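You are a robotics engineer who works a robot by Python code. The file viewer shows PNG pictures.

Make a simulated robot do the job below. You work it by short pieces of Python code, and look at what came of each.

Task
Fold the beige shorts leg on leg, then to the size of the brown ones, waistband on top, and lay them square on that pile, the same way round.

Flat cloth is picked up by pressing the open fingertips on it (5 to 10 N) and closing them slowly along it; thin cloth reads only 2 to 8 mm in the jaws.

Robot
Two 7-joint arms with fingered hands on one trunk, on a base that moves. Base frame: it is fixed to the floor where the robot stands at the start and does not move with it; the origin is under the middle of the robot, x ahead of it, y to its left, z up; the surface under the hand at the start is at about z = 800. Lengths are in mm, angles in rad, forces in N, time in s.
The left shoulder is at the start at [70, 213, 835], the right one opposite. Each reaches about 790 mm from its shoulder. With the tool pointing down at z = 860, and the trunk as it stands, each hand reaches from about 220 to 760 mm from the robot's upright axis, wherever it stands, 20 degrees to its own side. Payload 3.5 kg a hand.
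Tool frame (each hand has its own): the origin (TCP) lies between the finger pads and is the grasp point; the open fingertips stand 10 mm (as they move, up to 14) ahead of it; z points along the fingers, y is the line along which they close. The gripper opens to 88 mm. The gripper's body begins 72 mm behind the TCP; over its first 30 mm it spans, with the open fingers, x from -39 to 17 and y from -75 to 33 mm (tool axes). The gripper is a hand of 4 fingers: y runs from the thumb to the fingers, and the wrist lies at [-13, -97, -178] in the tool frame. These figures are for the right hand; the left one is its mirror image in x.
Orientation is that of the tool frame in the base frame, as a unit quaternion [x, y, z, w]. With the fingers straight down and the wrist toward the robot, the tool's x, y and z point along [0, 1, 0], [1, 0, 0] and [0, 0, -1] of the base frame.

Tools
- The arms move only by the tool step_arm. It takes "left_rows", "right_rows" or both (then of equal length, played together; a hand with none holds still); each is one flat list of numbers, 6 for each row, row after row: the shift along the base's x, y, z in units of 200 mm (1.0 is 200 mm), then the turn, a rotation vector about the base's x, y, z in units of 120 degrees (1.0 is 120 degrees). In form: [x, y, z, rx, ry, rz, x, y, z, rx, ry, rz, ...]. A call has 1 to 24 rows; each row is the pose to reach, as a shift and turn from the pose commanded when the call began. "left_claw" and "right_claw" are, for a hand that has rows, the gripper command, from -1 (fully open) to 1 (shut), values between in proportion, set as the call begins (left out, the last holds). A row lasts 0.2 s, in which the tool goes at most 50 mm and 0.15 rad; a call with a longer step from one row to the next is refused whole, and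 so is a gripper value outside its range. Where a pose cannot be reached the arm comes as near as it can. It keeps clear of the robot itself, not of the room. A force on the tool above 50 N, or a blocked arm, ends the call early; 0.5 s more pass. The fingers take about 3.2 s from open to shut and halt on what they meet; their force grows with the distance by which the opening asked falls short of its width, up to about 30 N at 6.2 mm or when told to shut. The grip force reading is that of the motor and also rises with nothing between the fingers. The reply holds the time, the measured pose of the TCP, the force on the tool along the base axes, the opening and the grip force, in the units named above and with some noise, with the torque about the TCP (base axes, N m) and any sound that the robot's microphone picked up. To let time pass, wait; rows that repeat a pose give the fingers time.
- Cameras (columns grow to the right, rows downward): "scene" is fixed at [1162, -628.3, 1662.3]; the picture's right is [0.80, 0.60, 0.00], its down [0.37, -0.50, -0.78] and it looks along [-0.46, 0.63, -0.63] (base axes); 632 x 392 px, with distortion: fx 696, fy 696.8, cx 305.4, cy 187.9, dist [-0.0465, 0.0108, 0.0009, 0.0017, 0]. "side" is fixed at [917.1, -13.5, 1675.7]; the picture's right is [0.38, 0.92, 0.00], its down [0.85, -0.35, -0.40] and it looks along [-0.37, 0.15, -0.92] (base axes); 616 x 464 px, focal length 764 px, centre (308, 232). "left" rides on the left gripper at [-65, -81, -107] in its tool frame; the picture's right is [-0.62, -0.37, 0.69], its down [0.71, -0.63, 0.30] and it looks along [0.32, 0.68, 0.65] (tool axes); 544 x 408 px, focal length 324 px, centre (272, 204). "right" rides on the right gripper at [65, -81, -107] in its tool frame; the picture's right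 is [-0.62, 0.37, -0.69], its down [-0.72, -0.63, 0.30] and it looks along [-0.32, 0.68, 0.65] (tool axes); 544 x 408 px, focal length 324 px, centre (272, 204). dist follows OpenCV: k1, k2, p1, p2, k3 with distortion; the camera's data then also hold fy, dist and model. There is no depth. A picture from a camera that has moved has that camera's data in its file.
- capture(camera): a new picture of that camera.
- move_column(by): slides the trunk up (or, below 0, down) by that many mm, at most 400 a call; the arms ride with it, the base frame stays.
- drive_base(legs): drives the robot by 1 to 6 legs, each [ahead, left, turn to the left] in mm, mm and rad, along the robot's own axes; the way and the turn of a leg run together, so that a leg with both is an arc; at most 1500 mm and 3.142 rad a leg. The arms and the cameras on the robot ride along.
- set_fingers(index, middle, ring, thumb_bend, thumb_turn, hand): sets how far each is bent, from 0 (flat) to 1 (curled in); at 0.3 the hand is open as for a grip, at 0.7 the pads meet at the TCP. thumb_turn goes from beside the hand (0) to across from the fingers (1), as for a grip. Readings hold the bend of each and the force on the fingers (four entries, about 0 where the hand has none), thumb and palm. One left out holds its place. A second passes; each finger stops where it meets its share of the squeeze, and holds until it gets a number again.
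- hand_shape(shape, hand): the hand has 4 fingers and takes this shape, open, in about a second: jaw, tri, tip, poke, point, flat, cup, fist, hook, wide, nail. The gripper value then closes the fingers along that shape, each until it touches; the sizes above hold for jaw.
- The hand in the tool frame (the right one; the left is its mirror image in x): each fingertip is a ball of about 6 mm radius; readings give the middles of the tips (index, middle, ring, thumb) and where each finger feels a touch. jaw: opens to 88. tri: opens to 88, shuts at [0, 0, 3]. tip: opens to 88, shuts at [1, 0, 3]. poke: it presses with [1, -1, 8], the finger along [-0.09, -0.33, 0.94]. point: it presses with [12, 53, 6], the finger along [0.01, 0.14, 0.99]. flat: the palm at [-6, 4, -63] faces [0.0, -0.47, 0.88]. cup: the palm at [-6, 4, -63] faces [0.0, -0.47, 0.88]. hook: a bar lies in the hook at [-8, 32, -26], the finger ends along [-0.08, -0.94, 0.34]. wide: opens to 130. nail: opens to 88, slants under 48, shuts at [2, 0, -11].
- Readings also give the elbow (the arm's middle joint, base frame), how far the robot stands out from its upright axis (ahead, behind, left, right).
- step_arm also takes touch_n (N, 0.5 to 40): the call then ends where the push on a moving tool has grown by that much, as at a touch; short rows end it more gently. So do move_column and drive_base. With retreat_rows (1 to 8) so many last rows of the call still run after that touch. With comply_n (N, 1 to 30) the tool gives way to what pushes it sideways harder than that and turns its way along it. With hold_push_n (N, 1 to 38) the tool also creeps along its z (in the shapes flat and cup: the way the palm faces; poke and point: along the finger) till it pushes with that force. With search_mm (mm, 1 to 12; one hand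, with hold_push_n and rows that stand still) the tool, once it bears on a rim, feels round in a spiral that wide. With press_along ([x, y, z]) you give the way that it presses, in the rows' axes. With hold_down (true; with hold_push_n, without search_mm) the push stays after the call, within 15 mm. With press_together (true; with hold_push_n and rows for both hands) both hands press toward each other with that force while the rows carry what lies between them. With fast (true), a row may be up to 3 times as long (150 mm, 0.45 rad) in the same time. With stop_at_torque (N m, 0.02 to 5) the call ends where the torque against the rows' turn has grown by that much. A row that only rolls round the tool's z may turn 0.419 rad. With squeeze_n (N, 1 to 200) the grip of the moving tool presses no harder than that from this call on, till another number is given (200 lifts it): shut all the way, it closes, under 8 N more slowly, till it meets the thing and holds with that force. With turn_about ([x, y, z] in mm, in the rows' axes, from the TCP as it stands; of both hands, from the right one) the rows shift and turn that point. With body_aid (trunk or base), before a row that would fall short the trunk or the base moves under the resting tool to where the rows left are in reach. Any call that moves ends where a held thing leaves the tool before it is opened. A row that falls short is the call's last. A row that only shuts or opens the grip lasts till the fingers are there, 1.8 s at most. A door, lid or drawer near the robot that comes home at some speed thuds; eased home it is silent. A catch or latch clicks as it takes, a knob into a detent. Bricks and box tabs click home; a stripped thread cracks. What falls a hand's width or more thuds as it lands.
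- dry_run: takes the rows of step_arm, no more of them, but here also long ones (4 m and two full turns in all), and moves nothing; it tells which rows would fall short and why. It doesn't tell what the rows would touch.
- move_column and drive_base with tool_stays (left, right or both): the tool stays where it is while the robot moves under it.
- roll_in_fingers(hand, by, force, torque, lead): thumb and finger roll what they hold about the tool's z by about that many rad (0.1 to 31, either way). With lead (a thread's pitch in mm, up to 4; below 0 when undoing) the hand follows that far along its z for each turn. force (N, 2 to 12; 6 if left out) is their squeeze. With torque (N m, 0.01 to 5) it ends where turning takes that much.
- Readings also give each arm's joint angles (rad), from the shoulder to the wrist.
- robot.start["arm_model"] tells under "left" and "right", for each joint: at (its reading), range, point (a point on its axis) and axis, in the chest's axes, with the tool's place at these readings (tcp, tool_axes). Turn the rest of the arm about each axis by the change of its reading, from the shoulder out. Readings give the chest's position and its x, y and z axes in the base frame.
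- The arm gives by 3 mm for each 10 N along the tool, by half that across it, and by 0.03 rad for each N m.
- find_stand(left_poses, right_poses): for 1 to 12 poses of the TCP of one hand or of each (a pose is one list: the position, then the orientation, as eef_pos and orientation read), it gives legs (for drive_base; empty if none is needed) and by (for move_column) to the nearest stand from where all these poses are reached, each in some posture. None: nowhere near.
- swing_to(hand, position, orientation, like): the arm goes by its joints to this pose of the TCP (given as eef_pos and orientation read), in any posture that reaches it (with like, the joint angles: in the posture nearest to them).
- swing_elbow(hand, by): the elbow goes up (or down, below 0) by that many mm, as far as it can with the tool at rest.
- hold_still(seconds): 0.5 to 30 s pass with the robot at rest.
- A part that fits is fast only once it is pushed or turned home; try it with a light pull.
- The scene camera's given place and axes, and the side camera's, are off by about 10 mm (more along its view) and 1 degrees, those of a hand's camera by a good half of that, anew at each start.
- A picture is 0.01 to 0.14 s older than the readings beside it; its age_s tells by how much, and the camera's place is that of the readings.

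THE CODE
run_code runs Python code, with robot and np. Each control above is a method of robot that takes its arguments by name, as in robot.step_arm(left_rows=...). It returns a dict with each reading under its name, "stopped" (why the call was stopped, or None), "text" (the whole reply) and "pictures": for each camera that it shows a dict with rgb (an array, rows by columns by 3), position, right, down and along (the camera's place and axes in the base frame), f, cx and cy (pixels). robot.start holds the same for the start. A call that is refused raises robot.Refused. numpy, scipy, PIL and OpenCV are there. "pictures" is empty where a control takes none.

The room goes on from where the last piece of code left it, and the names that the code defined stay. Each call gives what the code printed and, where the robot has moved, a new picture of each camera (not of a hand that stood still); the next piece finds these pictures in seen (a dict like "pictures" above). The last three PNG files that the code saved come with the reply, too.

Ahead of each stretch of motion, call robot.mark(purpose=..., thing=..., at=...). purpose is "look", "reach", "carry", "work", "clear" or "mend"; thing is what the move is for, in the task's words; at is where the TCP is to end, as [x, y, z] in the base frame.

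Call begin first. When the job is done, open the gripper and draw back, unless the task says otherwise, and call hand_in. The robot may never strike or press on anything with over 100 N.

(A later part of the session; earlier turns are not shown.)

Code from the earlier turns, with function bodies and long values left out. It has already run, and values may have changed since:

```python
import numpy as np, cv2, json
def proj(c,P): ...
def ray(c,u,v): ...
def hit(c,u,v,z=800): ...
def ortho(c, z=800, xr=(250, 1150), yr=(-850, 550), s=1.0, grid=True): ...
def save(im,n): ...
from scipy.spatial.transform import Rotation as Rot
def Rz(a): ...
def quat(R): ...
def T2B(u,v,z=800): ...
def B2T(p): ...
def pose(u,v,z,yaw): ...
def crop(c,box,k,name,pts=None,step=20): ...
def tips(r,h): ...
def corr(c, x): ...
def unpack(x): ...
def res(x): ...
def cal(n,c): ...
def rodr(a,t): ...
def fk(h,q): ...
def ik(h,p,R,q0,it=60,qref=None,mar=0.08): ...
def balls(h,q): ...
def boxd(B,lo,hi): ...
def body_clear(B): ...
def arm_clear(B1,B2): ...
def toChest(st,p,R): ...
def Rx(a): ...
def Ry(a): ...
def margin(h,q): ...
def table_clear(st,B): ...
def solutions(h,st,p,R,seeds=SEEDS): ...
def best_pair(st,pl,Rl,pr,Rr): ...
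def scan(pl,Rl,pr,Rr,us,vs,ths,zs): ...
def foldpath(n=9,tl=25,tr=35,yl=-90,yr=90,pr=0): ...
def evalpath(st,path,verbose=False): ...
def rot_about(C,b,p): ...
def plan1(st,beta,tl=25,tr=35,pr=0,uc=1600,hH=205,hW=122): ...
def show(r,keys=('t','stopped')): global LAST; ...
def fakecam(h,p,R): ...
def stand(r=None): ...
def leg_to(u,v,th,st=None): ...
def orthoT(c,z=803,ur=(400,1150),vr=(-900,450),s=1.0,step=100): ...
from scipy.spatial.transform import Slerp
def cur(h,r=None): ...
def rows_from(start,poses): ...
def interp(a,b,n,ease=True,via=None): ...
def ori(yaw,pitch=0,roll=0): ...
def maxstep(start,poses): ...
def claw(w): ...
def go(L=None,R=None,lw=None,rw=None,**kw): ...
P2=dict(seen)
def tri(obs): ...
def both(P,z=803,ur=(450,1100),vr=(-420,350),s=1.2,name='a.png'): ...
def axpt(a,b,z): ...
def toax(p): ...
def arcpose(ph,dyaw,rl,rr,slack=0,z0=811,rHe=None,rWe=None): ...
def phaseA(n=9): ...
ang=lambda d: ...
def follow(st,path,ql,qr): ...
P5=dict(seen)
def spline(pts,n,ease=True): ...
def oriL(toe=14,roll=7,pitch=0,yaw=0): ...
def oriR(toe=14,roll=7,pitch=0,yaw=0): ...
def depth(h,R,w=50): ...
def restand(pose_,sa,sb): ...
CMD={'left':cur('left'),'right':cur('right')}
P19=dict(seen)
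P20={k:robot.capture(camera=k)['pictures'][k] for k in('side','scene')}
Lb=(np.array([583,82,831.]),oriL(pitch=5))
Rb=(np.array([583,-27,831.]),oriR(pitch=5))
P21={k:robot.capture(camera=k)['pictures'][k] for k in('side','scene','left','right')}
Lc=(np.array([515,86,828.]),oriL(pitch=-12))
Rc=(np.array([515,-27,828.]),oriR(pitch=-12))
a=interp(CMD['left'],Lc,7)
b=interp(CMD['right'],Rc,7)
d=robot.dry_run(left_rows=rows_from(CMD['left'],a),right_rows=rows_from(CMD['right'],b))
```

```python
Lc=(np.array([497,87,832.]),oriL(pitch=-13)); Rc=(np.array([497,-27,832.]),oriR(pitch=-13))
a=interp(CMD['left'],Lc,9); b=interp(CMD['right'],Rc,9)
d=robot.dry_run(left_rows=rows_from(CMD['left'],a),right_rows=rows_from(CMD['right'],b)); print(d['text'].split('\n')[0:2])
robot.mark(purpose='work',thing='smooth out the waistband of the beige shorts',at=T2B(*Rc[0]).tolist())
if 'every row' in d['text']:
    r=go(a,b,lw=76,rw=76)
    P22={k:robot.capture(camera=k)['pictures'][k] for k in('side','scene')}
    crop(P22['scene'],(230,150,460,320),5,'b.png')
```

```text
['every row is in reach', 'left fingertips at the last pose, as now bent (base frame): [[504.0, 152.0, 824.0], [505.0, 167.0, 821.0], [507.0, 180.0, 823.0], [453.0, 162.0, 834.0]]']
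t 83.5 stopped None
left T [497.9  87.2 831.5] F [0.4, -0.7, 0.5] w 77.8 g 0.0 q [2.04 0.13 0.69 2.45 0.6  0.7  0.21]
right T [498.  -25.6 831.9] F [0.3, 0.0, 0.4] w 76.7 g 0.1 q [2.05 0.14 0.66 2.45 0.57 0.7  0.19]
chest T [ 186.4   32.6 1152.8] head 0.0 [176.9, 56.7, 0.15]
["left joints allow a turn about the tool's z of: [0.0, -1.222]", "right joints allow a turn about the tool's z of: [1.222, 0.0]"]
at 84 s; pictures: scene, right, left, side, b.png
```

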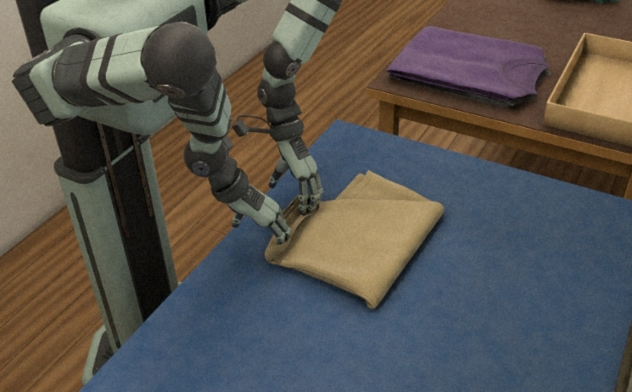

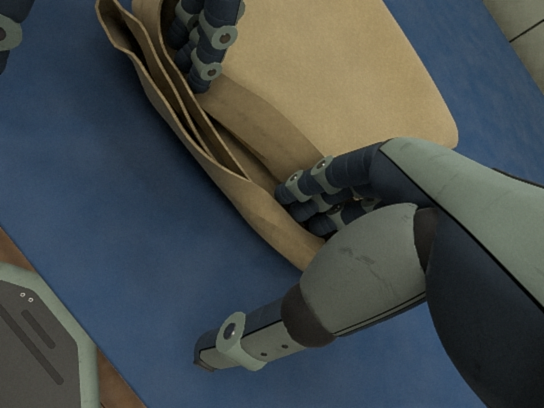

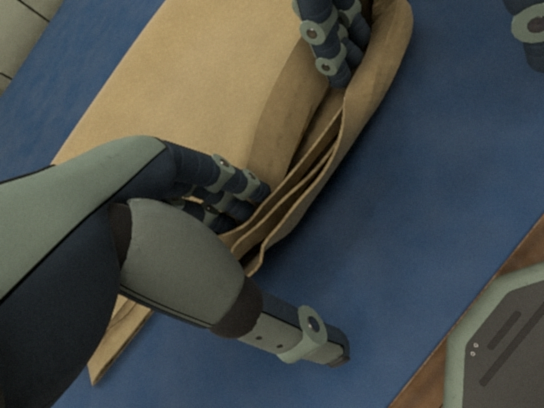

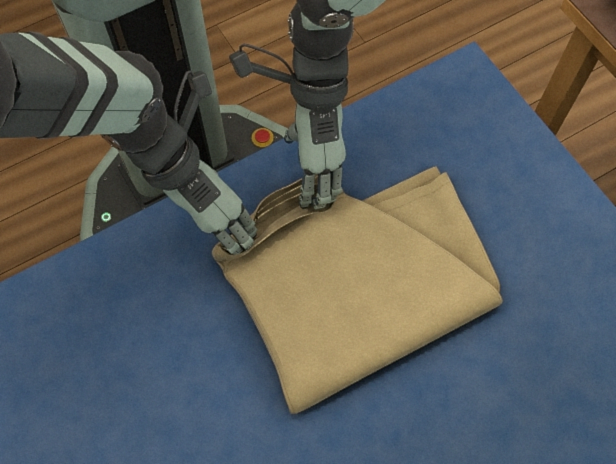

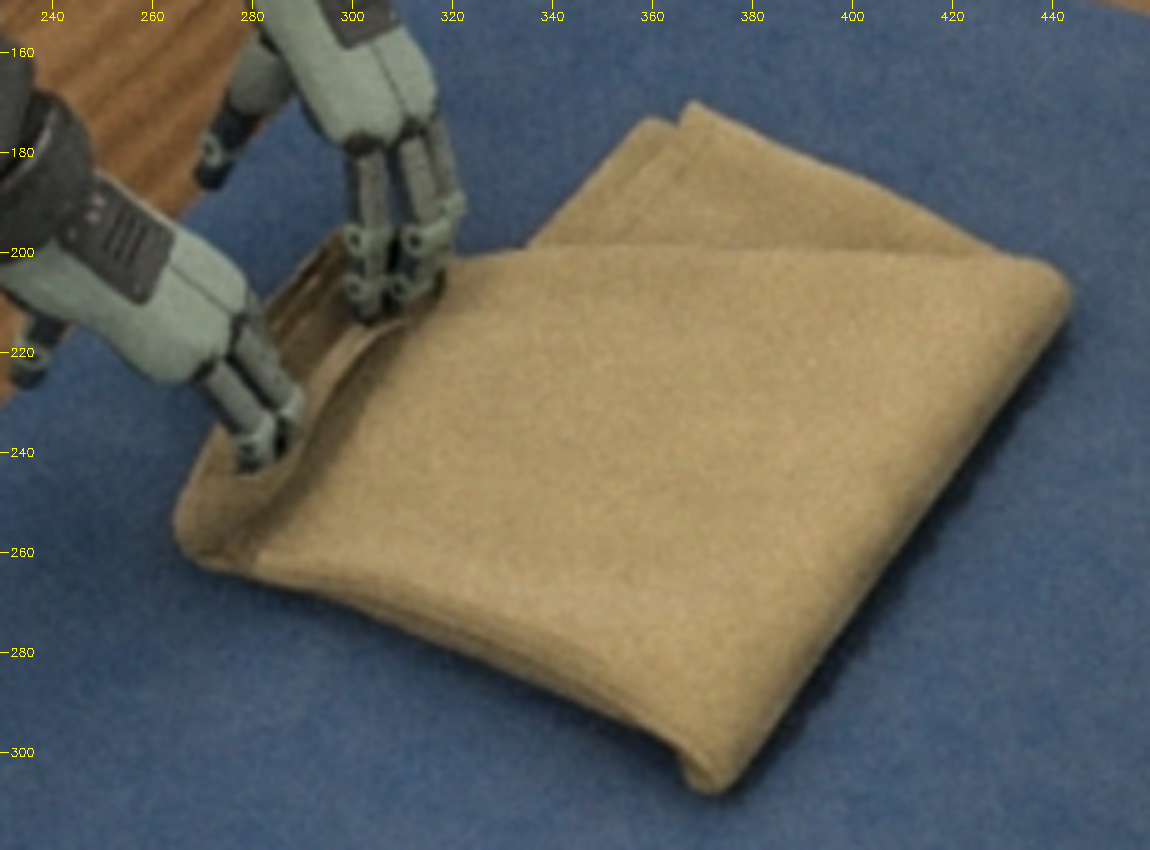

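```python
Lc=(np.array([452,90,842.]),oriL(pitch=-27)); Rc=(np.array([452,-27,842.]),oriR(pitch=-27))
print(depth('left',Lc[1],77)+Lc[0],depth('right',Rc[1],77)+Rc[0])
a=interp(CMD['left'],Lc,6); b=interp(CMD['right'],Rc,6)
d=robot.dry_run(left_rows=rows_from(CMD['left'],a),right_rows=rows_from(CMD['right'],b)); print(d['text'].split('\n')[0:2])
if 'every row' in d['text']:
    r=go(a,b)
    P22={k:robot.capture(camera=k)['pictures'][k] for k in('side','scene')}
    crop(P22['scene'],(210,150,460,320),5,'b.png')
```

```text
[[488.8  74.3 821.8]
 [491.4  87.9 819.2]
 [494.8 101.5 818.6]
 [411.8 100.4 858.1]] [[488.8 -11.3 821.8]
 [491.4 -24.9 819.2]
 [494.8 -38.5 818.6]
 [411.8 -37.4 858.1]]
['every row is in reach', 'left fingertips at the last pose, as now bent (base frame): [[473.0, 146.0, 821.0], [473.0, 161.0, 818.0], [475.0, 174.0, 818.0], [393.0, 161.0, 858.0]]']
t 85.3 stopped None
left T [453.2  90.2 841.9] F [-0.1, -0.5, -0.1] w 77.8 g 0.1 q [2.08 0.21 0.71 2.48 0.55 0.42 0.19]
right T [453.2 -25.6 841.2] F [0.1, -0.3, 0.1] w 76.7 g 0.0 q [2.09 0.21 0.7  2.48 0.52 0.42 0.18]
chest T [ 186.5   32.7 1152.7] head 0.0 [176.8, 56.7, 0.15]
["left joints allow a turn about the tool's z of: [3.316, -1.396]", "right joints allow a turn about the tool's z of: [1.396, -3.316]"]
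at 85 s; pictures: scene, right, left, side, b.png
```

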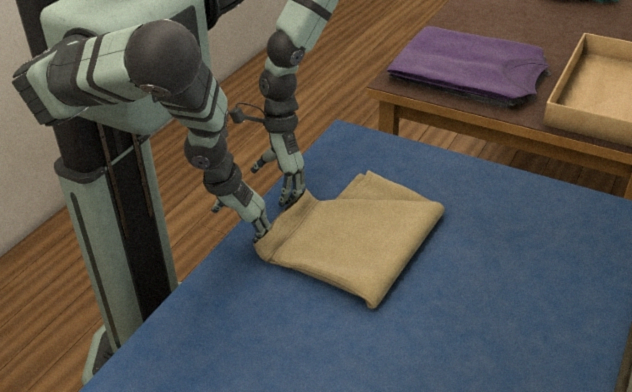

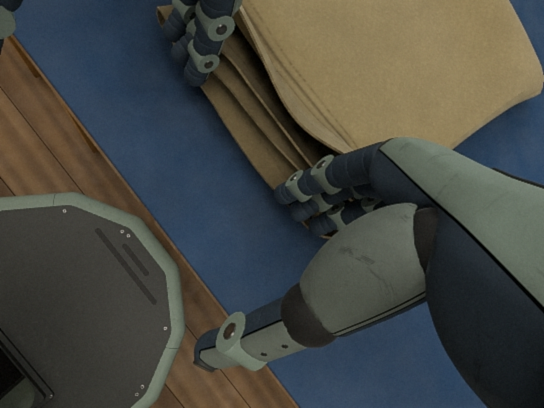

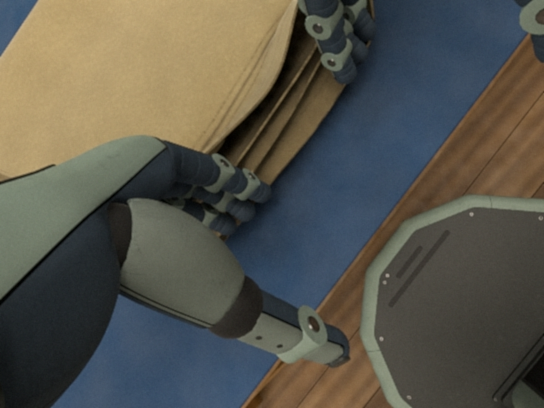

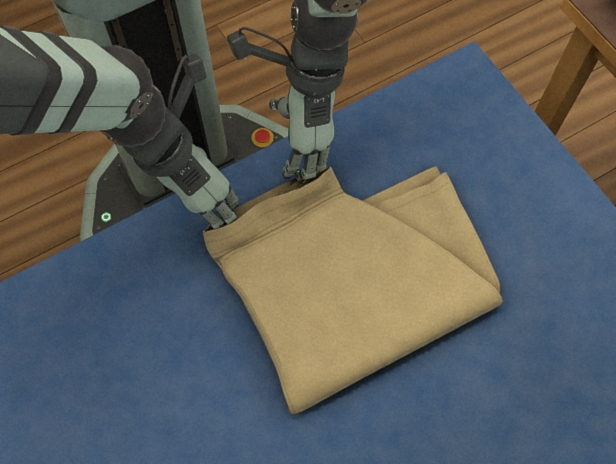

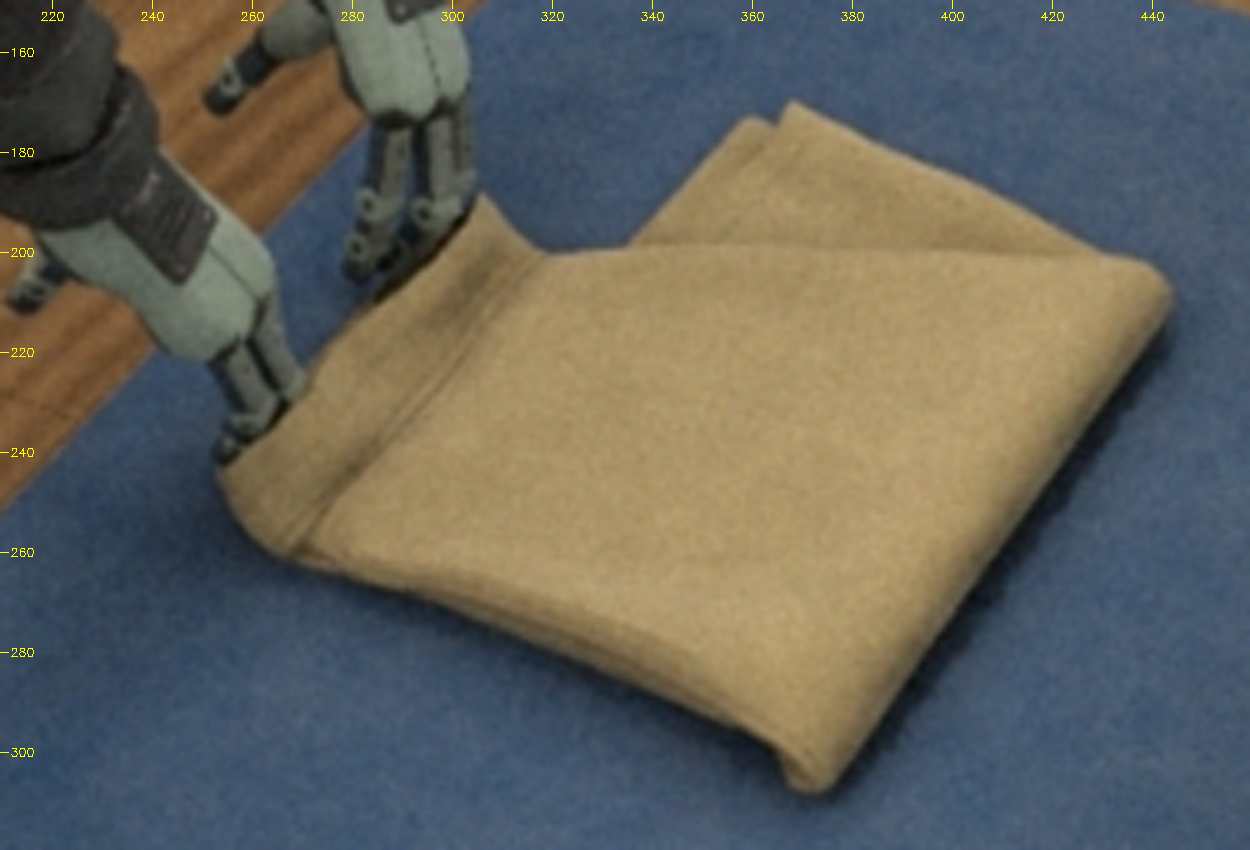

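```python
Lh=(np.array([748,170,880.]),oriL(toe=3,roll=0,pitch=-6,yaw=-2.8)); Rh=(np.array([738,-28,880.]),oriR(toe=3,roll=0,pitch=-6,yaw=-2.8))
n=13
def path_pts(start,end,mids,n):
    P,t=spline([start[0]]+mids+[end[0]],n); sl=Slerp([0,1],Rot.from_matrix([start[1],end[1]]))
    return [(P[i],sl(min(1,t[i])).as_matrix()) for i in range(n)]
a=path_pts(CMD['left'],Lh,[(452,92,868),(480,104,898),(600,140,905)],n); b=path_pts(CMD['right'],Rh,[(452,-27,868),(480,-28,898),(600,-29,905)],n)
print(maxstep(CMD['left'],a),maxstep(CMD['right'],b))
d=robot.dry_run(left_rows=rows_from(CMD['left'],a),right_rows=rows_from(CMD['right'],b)); print(d['text'].split('\n')[0:2])
follow(stand(),list(zip(a,b))[::2],np.array(LAST['left_joint angles']),np.array(LAST['right_joint angles']))
robot.mark(purpose='reach',thing='folded beige shorts',at=T2B(745,-28,816).tolist())
if 'every row' in d['text']:
    r=go(a,b,lw=44,rw=44)
```

```text
(34.2, 0.038) (32.5, 0.042)
['left hand would fall short: row 2 (row 2: joint 4 at its end (1 is at the shoulder); short by 18.0 mm and 0.017 rad; another posture of the arm reaches the last pose; with body_aid the robot looks for a place from which the rows are in reach)', 'right hand would fall short: row 2 (row 2: joint 4 at its end (1 is at the shoulder); short by 16.0 mm and 0.017 rad; another posture of the arm reaches the last pose; with body_aid the robot looks for a place from which the rows are in reach)']
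35 36 [ 91.  92. 147. 146. -18.] [2.12 0.25 0.78 2.43 0.62 0.38 0.24] [2.13 0.24 0.76 2.43 0.6  0.38 0.24]
38 35 [112. 106. 188. 187. -13.] [2.22 0.37 0.87 2.43 0.73 0.25 0.23] [2.24 0.3  0.87 2.43 0.72 0.25 0.3 ]
0 0 [126. 120. 189. 189.  11.] [2.24 0.43 0.82 2.4  0.74 0.21 0.08] [2.25 0.3  0.85 2.37 0.73 0.2  0.23]
0 0 [153. 127. 191. 191.  17.] [ 2.23  0.45  0.76  2.21  0.71  0.16 -0.09] [2.23 0.26 0.8  2.17 0.72 0.15 0.13]
0 0 [152. 122. 185. 186.  19.] [ 2.19  0.42  0.71  2.01  0.67  0.14 -0.22] [2.19 0.19 0.76 1.97 0.71 0.12 0.06]
0 0 [149. 119. 174. 174.  19.] [ 2.12  0.37  0.68  1.83  0.63  0.13 -0.31] [ 2.12  0.13  0.72  1.78  0.7   0.11 -0.  ]
0 0 [148. 118. 161. 161.  18.] [ 2.05  0.33  0.66  1.67  0.59  0.11 -0.36] [ 2.05  0.08  0.7   1.62  0.69  0.1  -0.05]
at 85 s; pictures: scene, side
```

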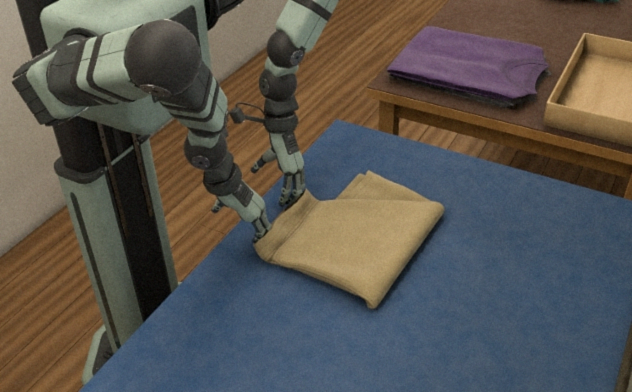

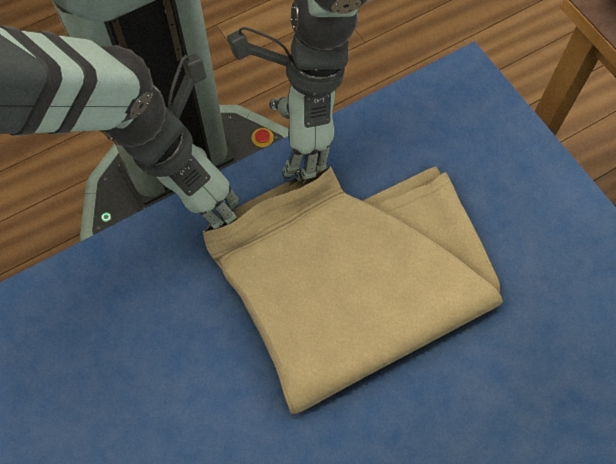

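```python
P23=dict(seen)
both(P23,z=812,ur=(430,900),vr=(-150,320),s=1.9,name='a.png')
a=orthoT(cal('left',P5['left']),z=823,ur=(430,830),vr=(-830,-400),s=2); b=orthoT(cal('left',P2['left']),z=823,ur=(430,830),vr=(-830,-400),s=2)
save(np.hstack([a,b]),'b.png')
a=orthoT(cal('left',P23['left']),z=818,ur=(650,850),vr=(-110,250),s=2.4); b=orthoT(cal('right',P23['right']),z=818,ur=(650,850),vr=(-110,250),s=2.4)
save(np.hstack([a,b]),'c.png')
```

```text
at 85 s; pictures: a.png, b.png, c.png
```

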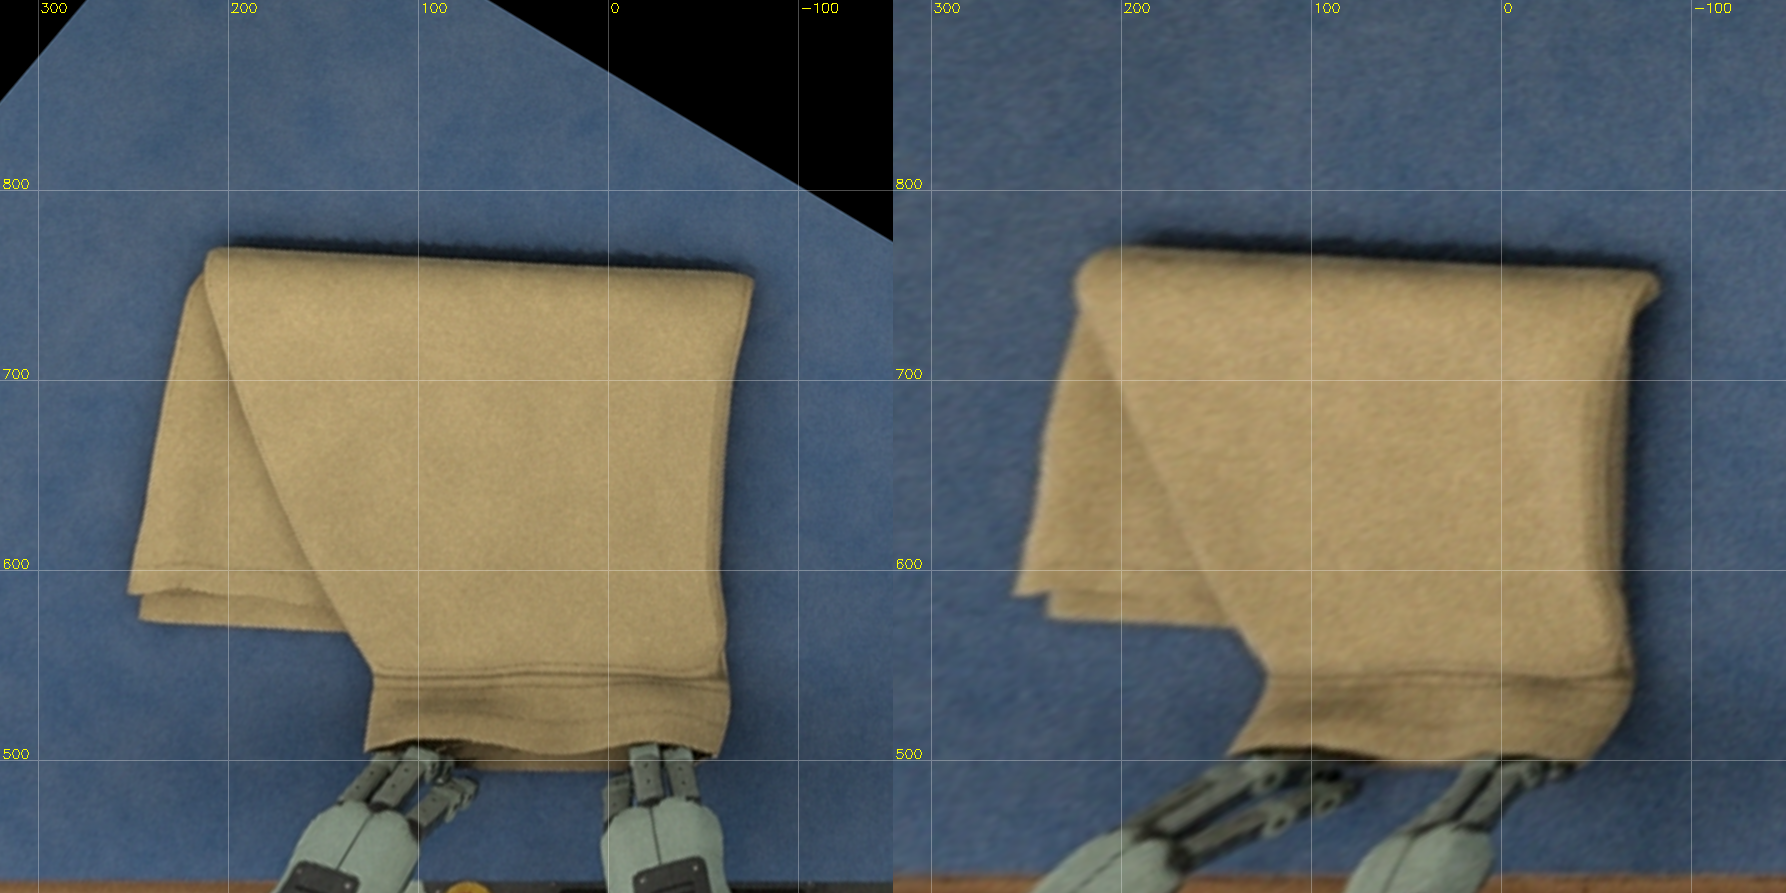

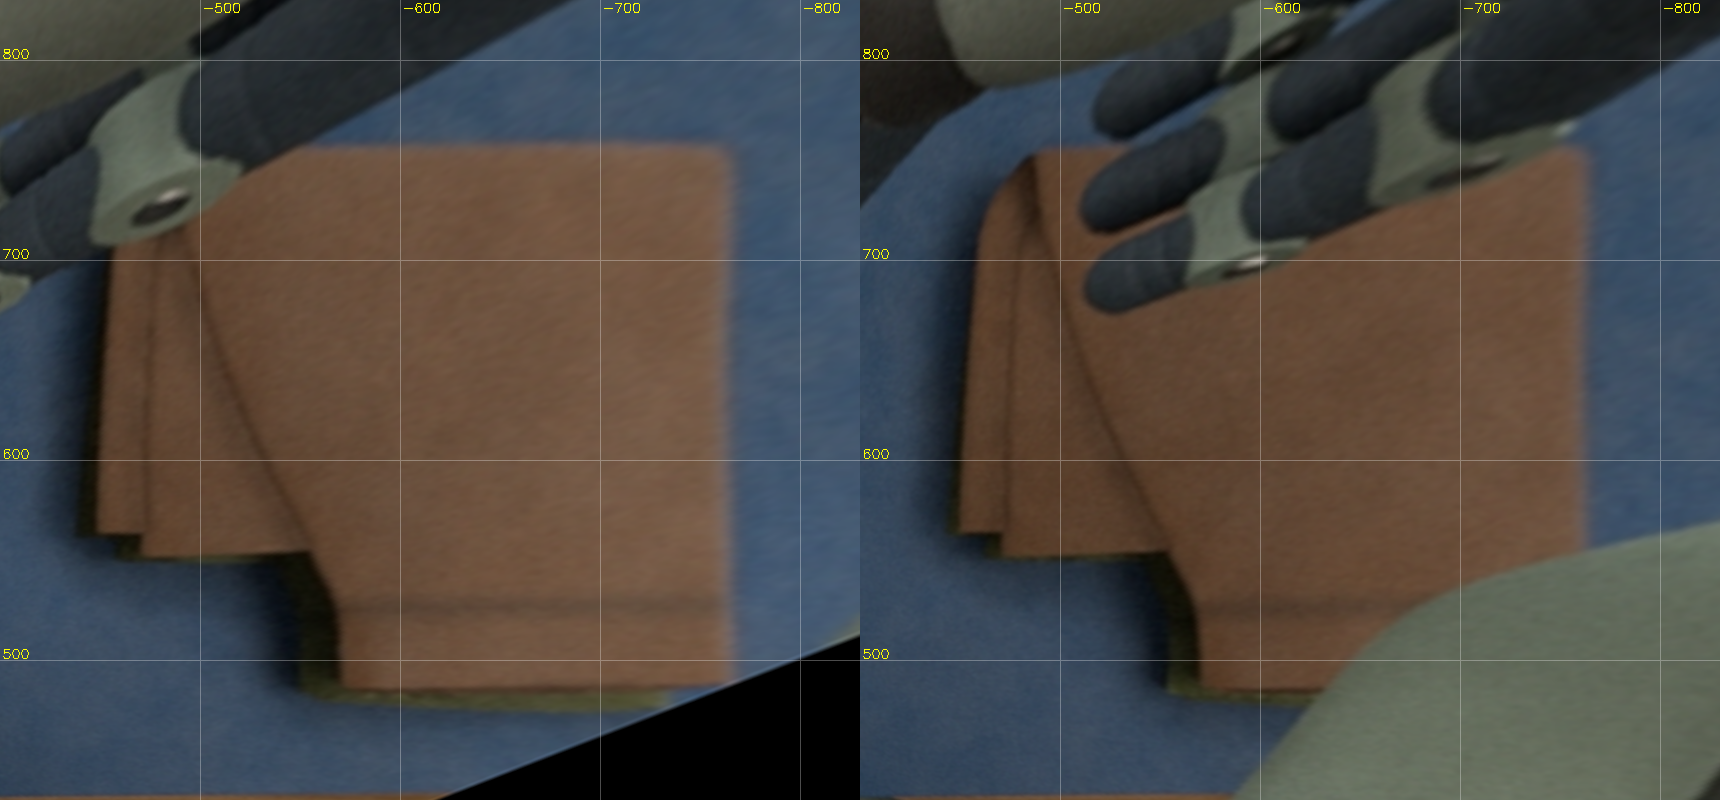

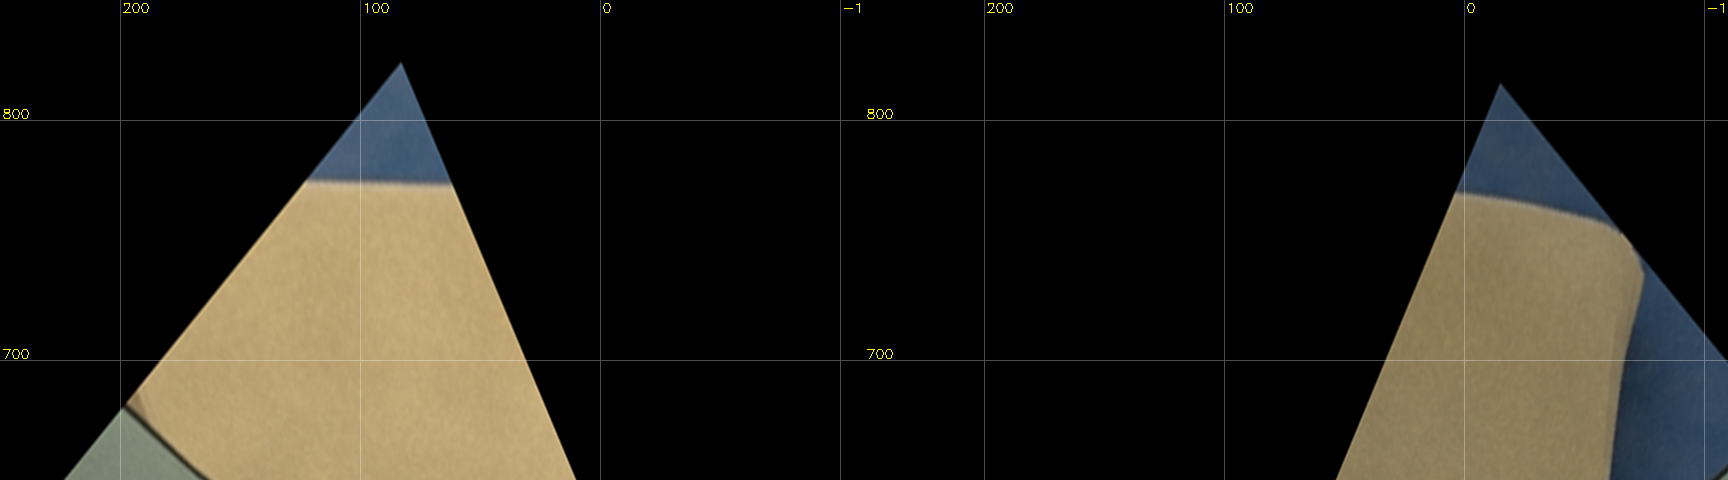

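```python
r=robot.move_column(by=50); show(r)
CMD={'left':cur('left'),'right':cur('right')}
Lh=(np.array([750,170,862.]),oriL(toe=3,roll=0,pitch=-6,yaw=-2.8)); Rh=(np.array([740,-28,862.]),oriR(toe=3,roll=0,pitch=-6,yaw=-2.8))
n=11
a=path_pts(CMD['left'],Lh,[(600,145,895)],n); b=path_pts(CMD['right'],Rh,[(600,-29,895)],n)
print(maxstep(CMD['left'],a),maxstep(CMD['right'],b))
d=robot.dry_run(left_rows=rows_from(CMD['left'],a),right_rows=rows_from(CMD['right'],b)); print(d['text'].split('\n')[0:2])
if 'every row' in d['text']:
    r=go(a,b,lw=44,rw=44)
```

```text
t 86.5 stopped None
left T [453.9  90.5 890.9] F [0.0, -0.4, -0.1] w 77.8 g 0.1 q [2.07 0.22 0.72 2.48 0.56 0.43 0.19]
right T [453.5 -25.1 890.4] F [-0.2, -0.2, 0.0] w 76.7 g 0.1 q [2.08 0.21 0.71 2.48 0.54 0.42 0.19]
chest T [ 187.    32.6 1202.7] head 0.0 [176.9, 56.7, 0.15]
(33.9, 0.045) (31.9, 0.049)
['every row is in reach', 'left fingertips at the last pose, as now bent (base frame): [[760.0, 276.0, 854.0], [759.0, 291.0, 854.0], [759.0, 304.0, 857.0], [672.0, 277.0, 865.0]]']
t 89.2 stopped None
left T [749.4 170.  862.4] F [-0.4, -0.2, -0.3] w 43.2 g 0.0 q [ 1.93  0.25  0.55  1.61  0.45  0.19 -0.33]
right T [739.8 -27.8 862.9] F [0.2, -0.5, -0.2] w 44.3 g 0.0 q [ 1.92  0.01  0.59  1.56  0.58  0.19 -0.02]
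chest T [ 188.3   33.2 1202.2] head 0.0 [176.9, 56.7, 0.15]
["left joints allow a turn about the tool's z of: [1.745, -1.222]", "right joints allow a turn about the tool's z of: [1.047, -1.92]"]
at 89 s; pictures: scene, right, left, side
```

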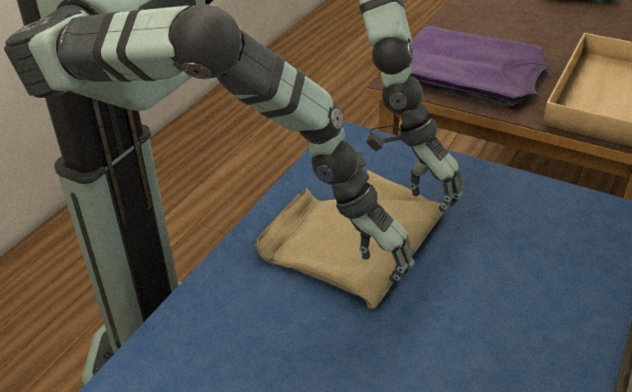

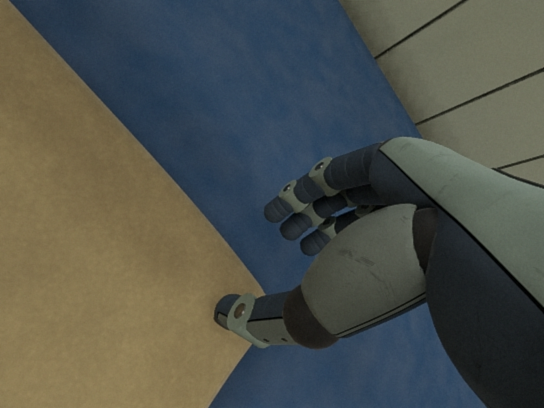

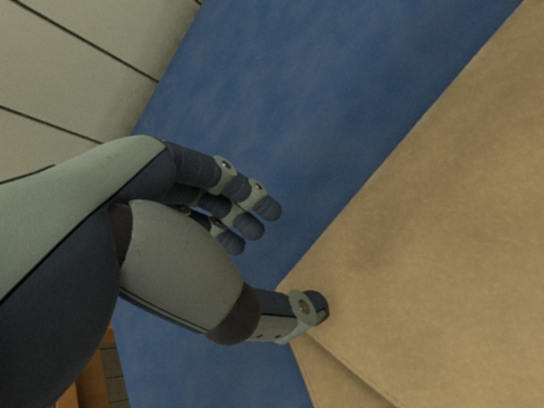

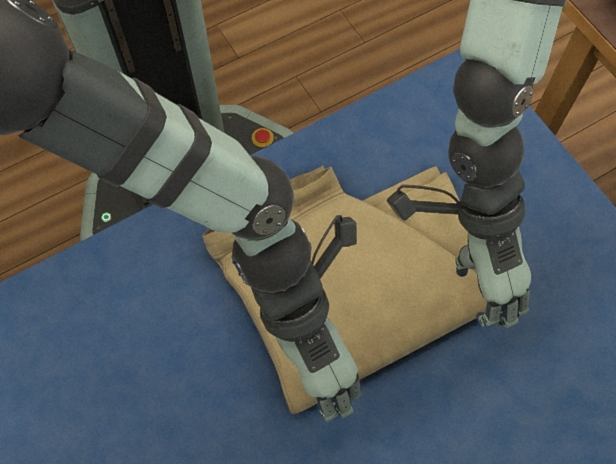

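```python
P23=dict(seen)
both(P23,z=812,ur=(430,900),vr=(-150,320),s=1.9,name='a.png')
a=orthoT(cal('left',P23['left']),z=816,ur=(650,850),vr=(-110,250),s=2.4); b=orthoT(cal('right',P23['right']),z=816,ur=(650,850),vr=(-110,250),s=2.4)
save(np.hstack([a,b]),'c.png')
```

```text
at 89 s; pictures: a.png, c.png
```

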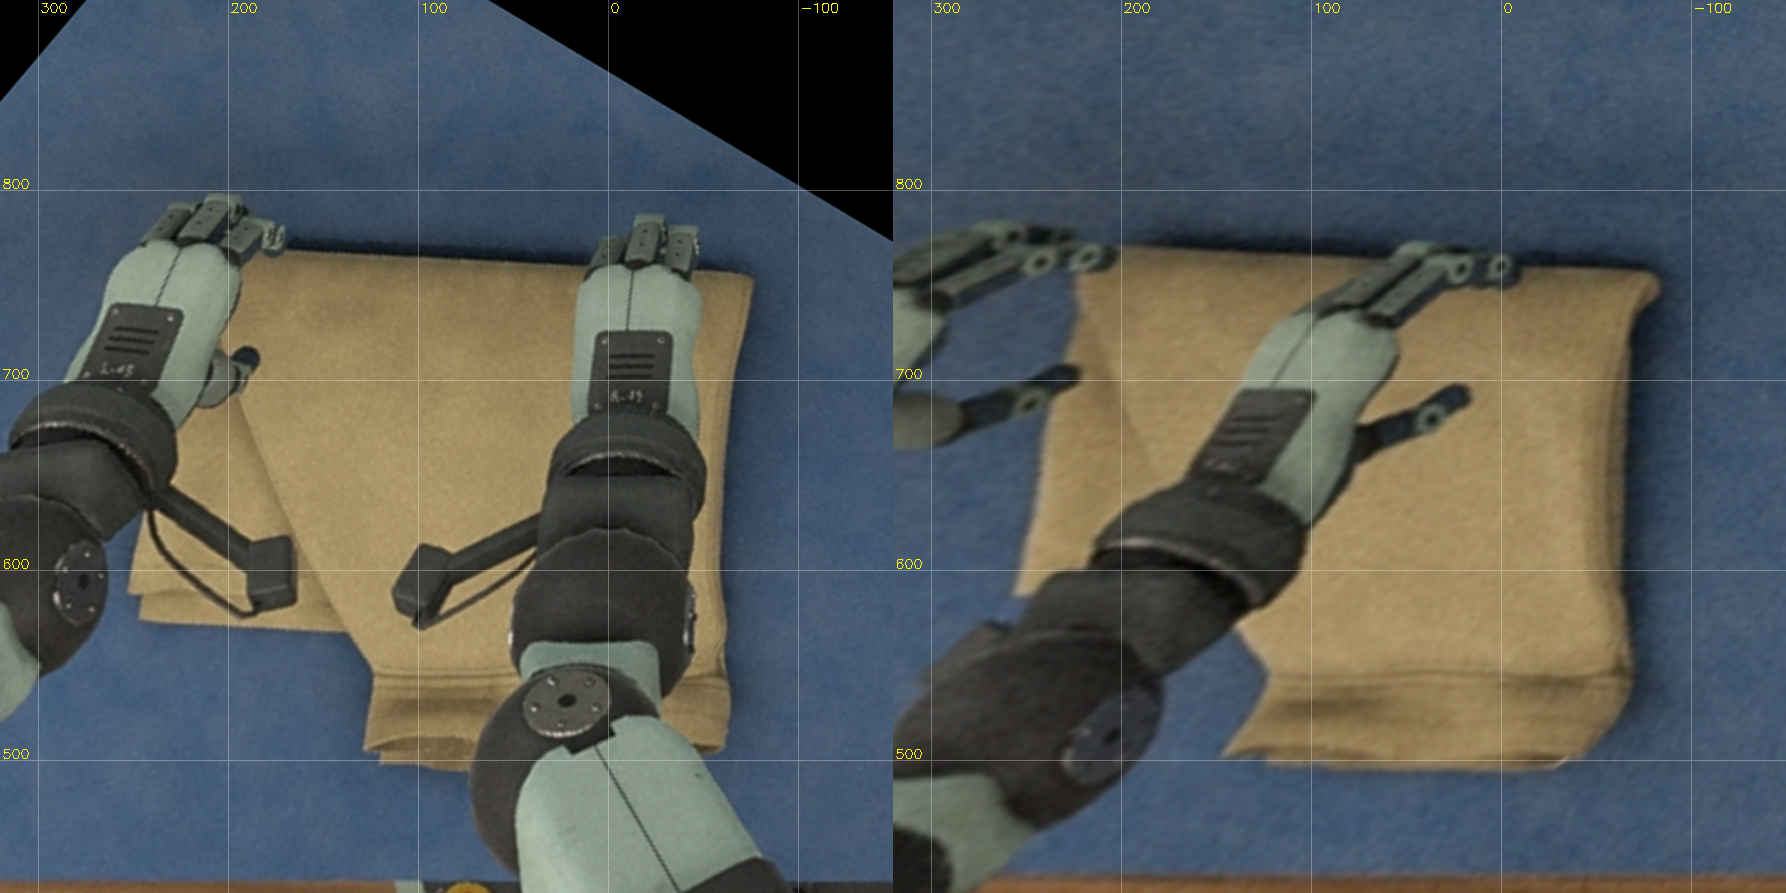

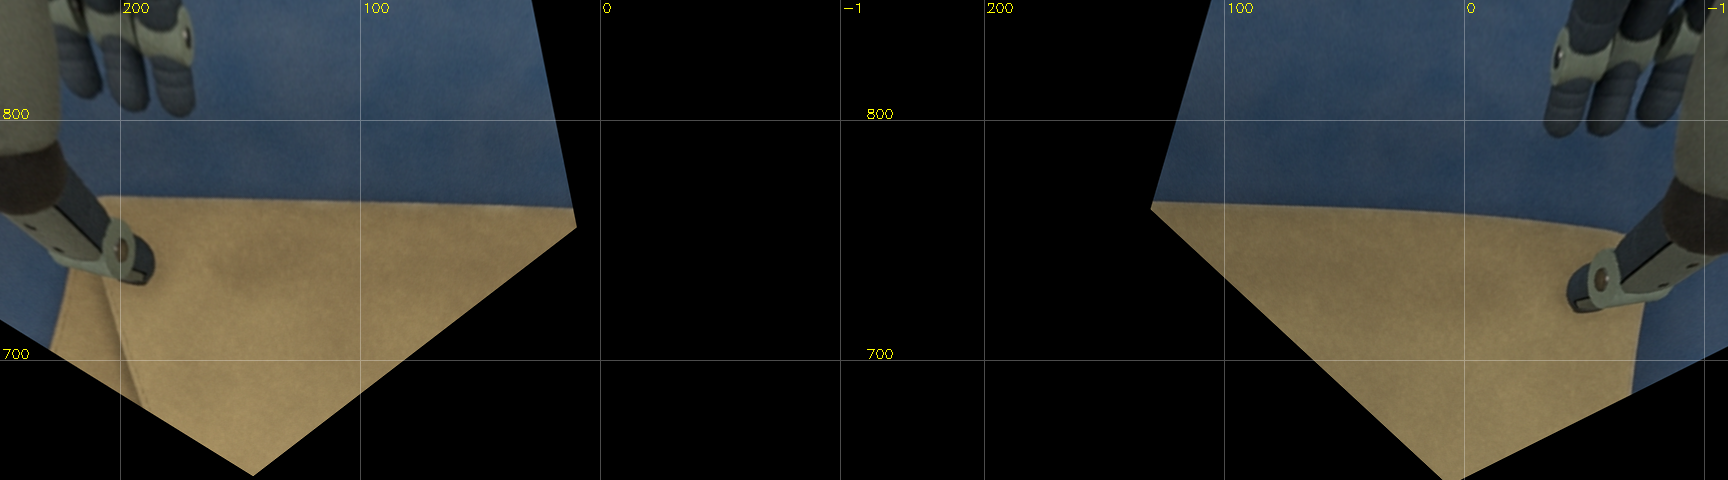

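```python
Lg=(np.array([752,168,826.]),Lh[1]); Rg=(np.array([742,-27,826.]),Rh[1])
r=go(interp(CMD['left'],Lg,3)+[Lg]*6,interp(CMD['right'],Rg,3)+[Rg]*6,hold_push_n=9,press_along=[0,0,-1])
for h in('left','right'): print(h,[B2T(x).round() for x in tips(LAST,h)])
c=robot.capture(camera='scene')['pictures']['scene']
crop(c,(330,160,490,320),6,'b.png')
```

```text
t 91.3 stopped None
left T [752.7 167.  812.3] F [0.2, 0.0, 10.1] w 45.0 g 0.0 q [ 1.78  0.2   0.52  1.48  0.39  0.22 -0.36]
right T [742.3 -26.9 812. ] F [0.6, 0.3, 7.9] w 44.3 g 0.1 q [ 1.77 -0.03  0.55  1.43  0.52  0.22 -0.04]
chest T [ 185.4   33.1 1202.4] head 0.0 [176.9, 56.7, 0.15]
["left joints allow a turn about the tool's z of: [1.571, -1.222]", "right joints allow a turn about the tool's z of: [0.873, -1.745]"]
left [array([780., 159., 806.]), array([780., 174., 806.]), array([783., 187., 808.]), array([724., 170., 813.])]
right [array([769., -22., 806.]), array([769., -35., 806.]), array([770., -50., 809.]), array([713., -27., 814.])]
at 91 s; pictures: scene, right, left, side, b.png
```

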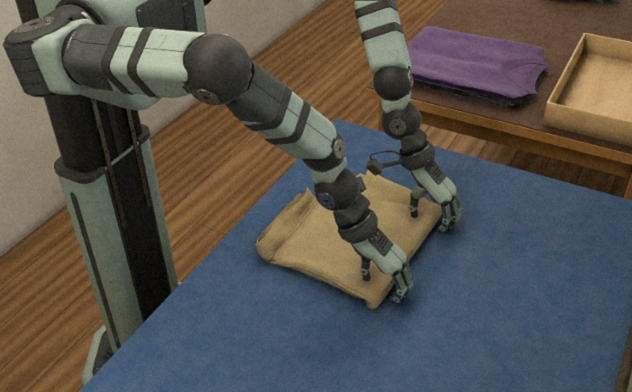

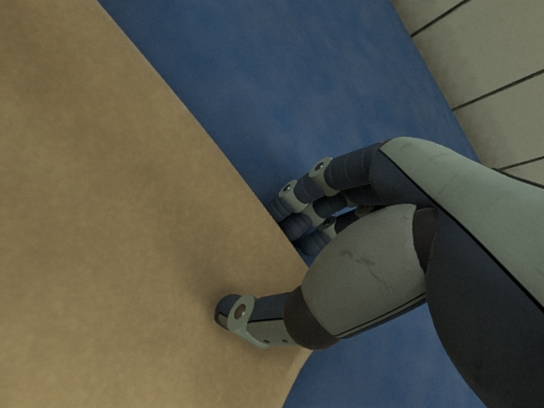

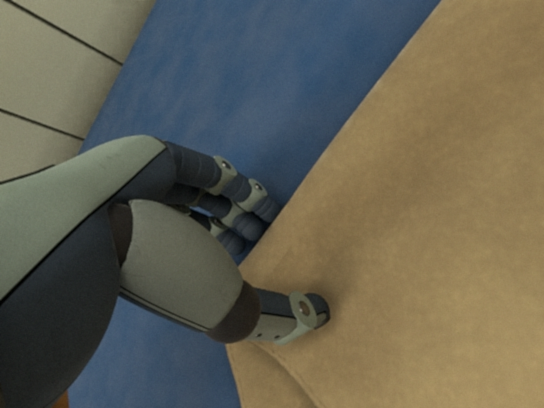

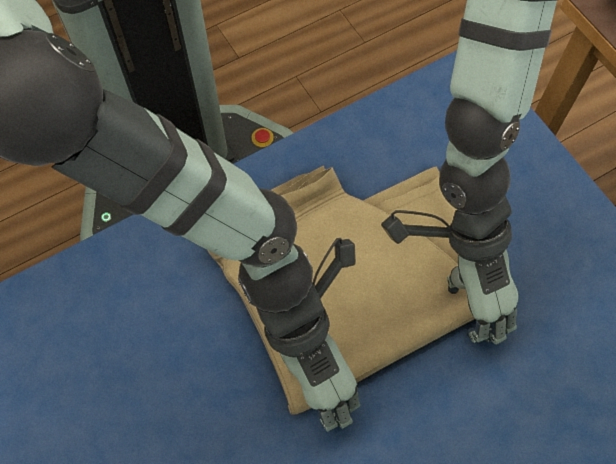

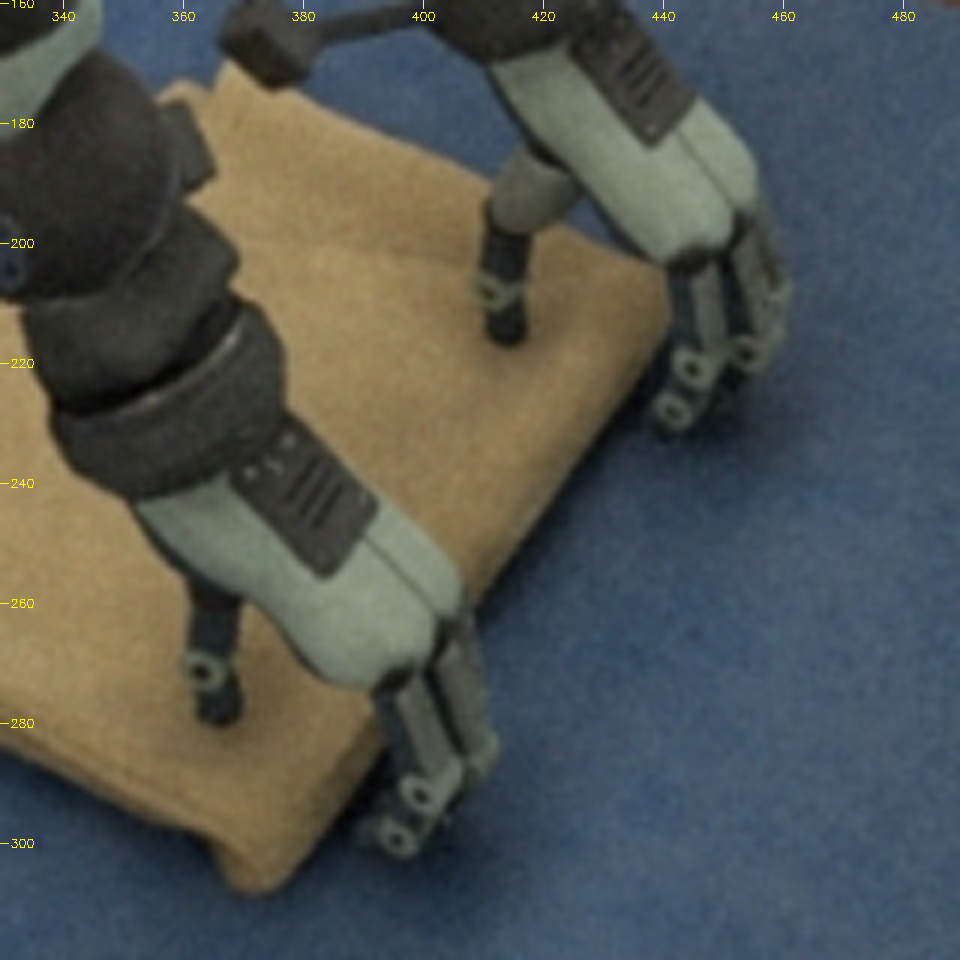

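```python
r=go([CMD['left']]*2,[CMD['right']]*2,lw=0,rw=0,hold_push_n=9,press_along=[0,0,-1])
print(r['left_fingertips'],r['right_fingertips'])
P24={k:robot.capture(camera=k)['pictures'][k] for k in('side','scene')}
crop(P24['scene'],(330,160,490,320),6,'b.png')
both(P24,z=812,ur=(430,900),vr=(-150,320),s=1.9,name='a.png')
```

```text
t 94.2 stopped None
left T [752.5 165.8 813.9] F [1.0, -1.5, 10.9] w 0.0 g 29.7 q [ 1.78  0.2   0.52  1.48  0.39  0.22 -0.35]
right T [742.7 -26.8 812.6] F [0.9, 1.0, 9.2] w 0.4 g 30.1 q [ 1.77 -0.03  0.54  1.43  0.52  0.22 -0.04]
chest T [ 185.1   32.8 1202.4] head 0.0 [176.8, 56.7, 0.15]
["left joints allow a turn about the tool's z of: [1.571, -1.222]", "right joints allow a turn about the tool's z of: [0.873, -1.745]"]
[[-4.1, 0.4, 2.8], [9.1, 0.5, 4.5], [23.7, -1.8, 0.7], [0.1, -17.3, 2.4]] [[5.6, -1.8, 2.3], [-8.9, -0.6, 3.2], [-23.7, 0.6, 1.3], [0.3, -18.9, 1.6]]
at 95 s; pictures: scene, right, left, side, b.png, a.png
```

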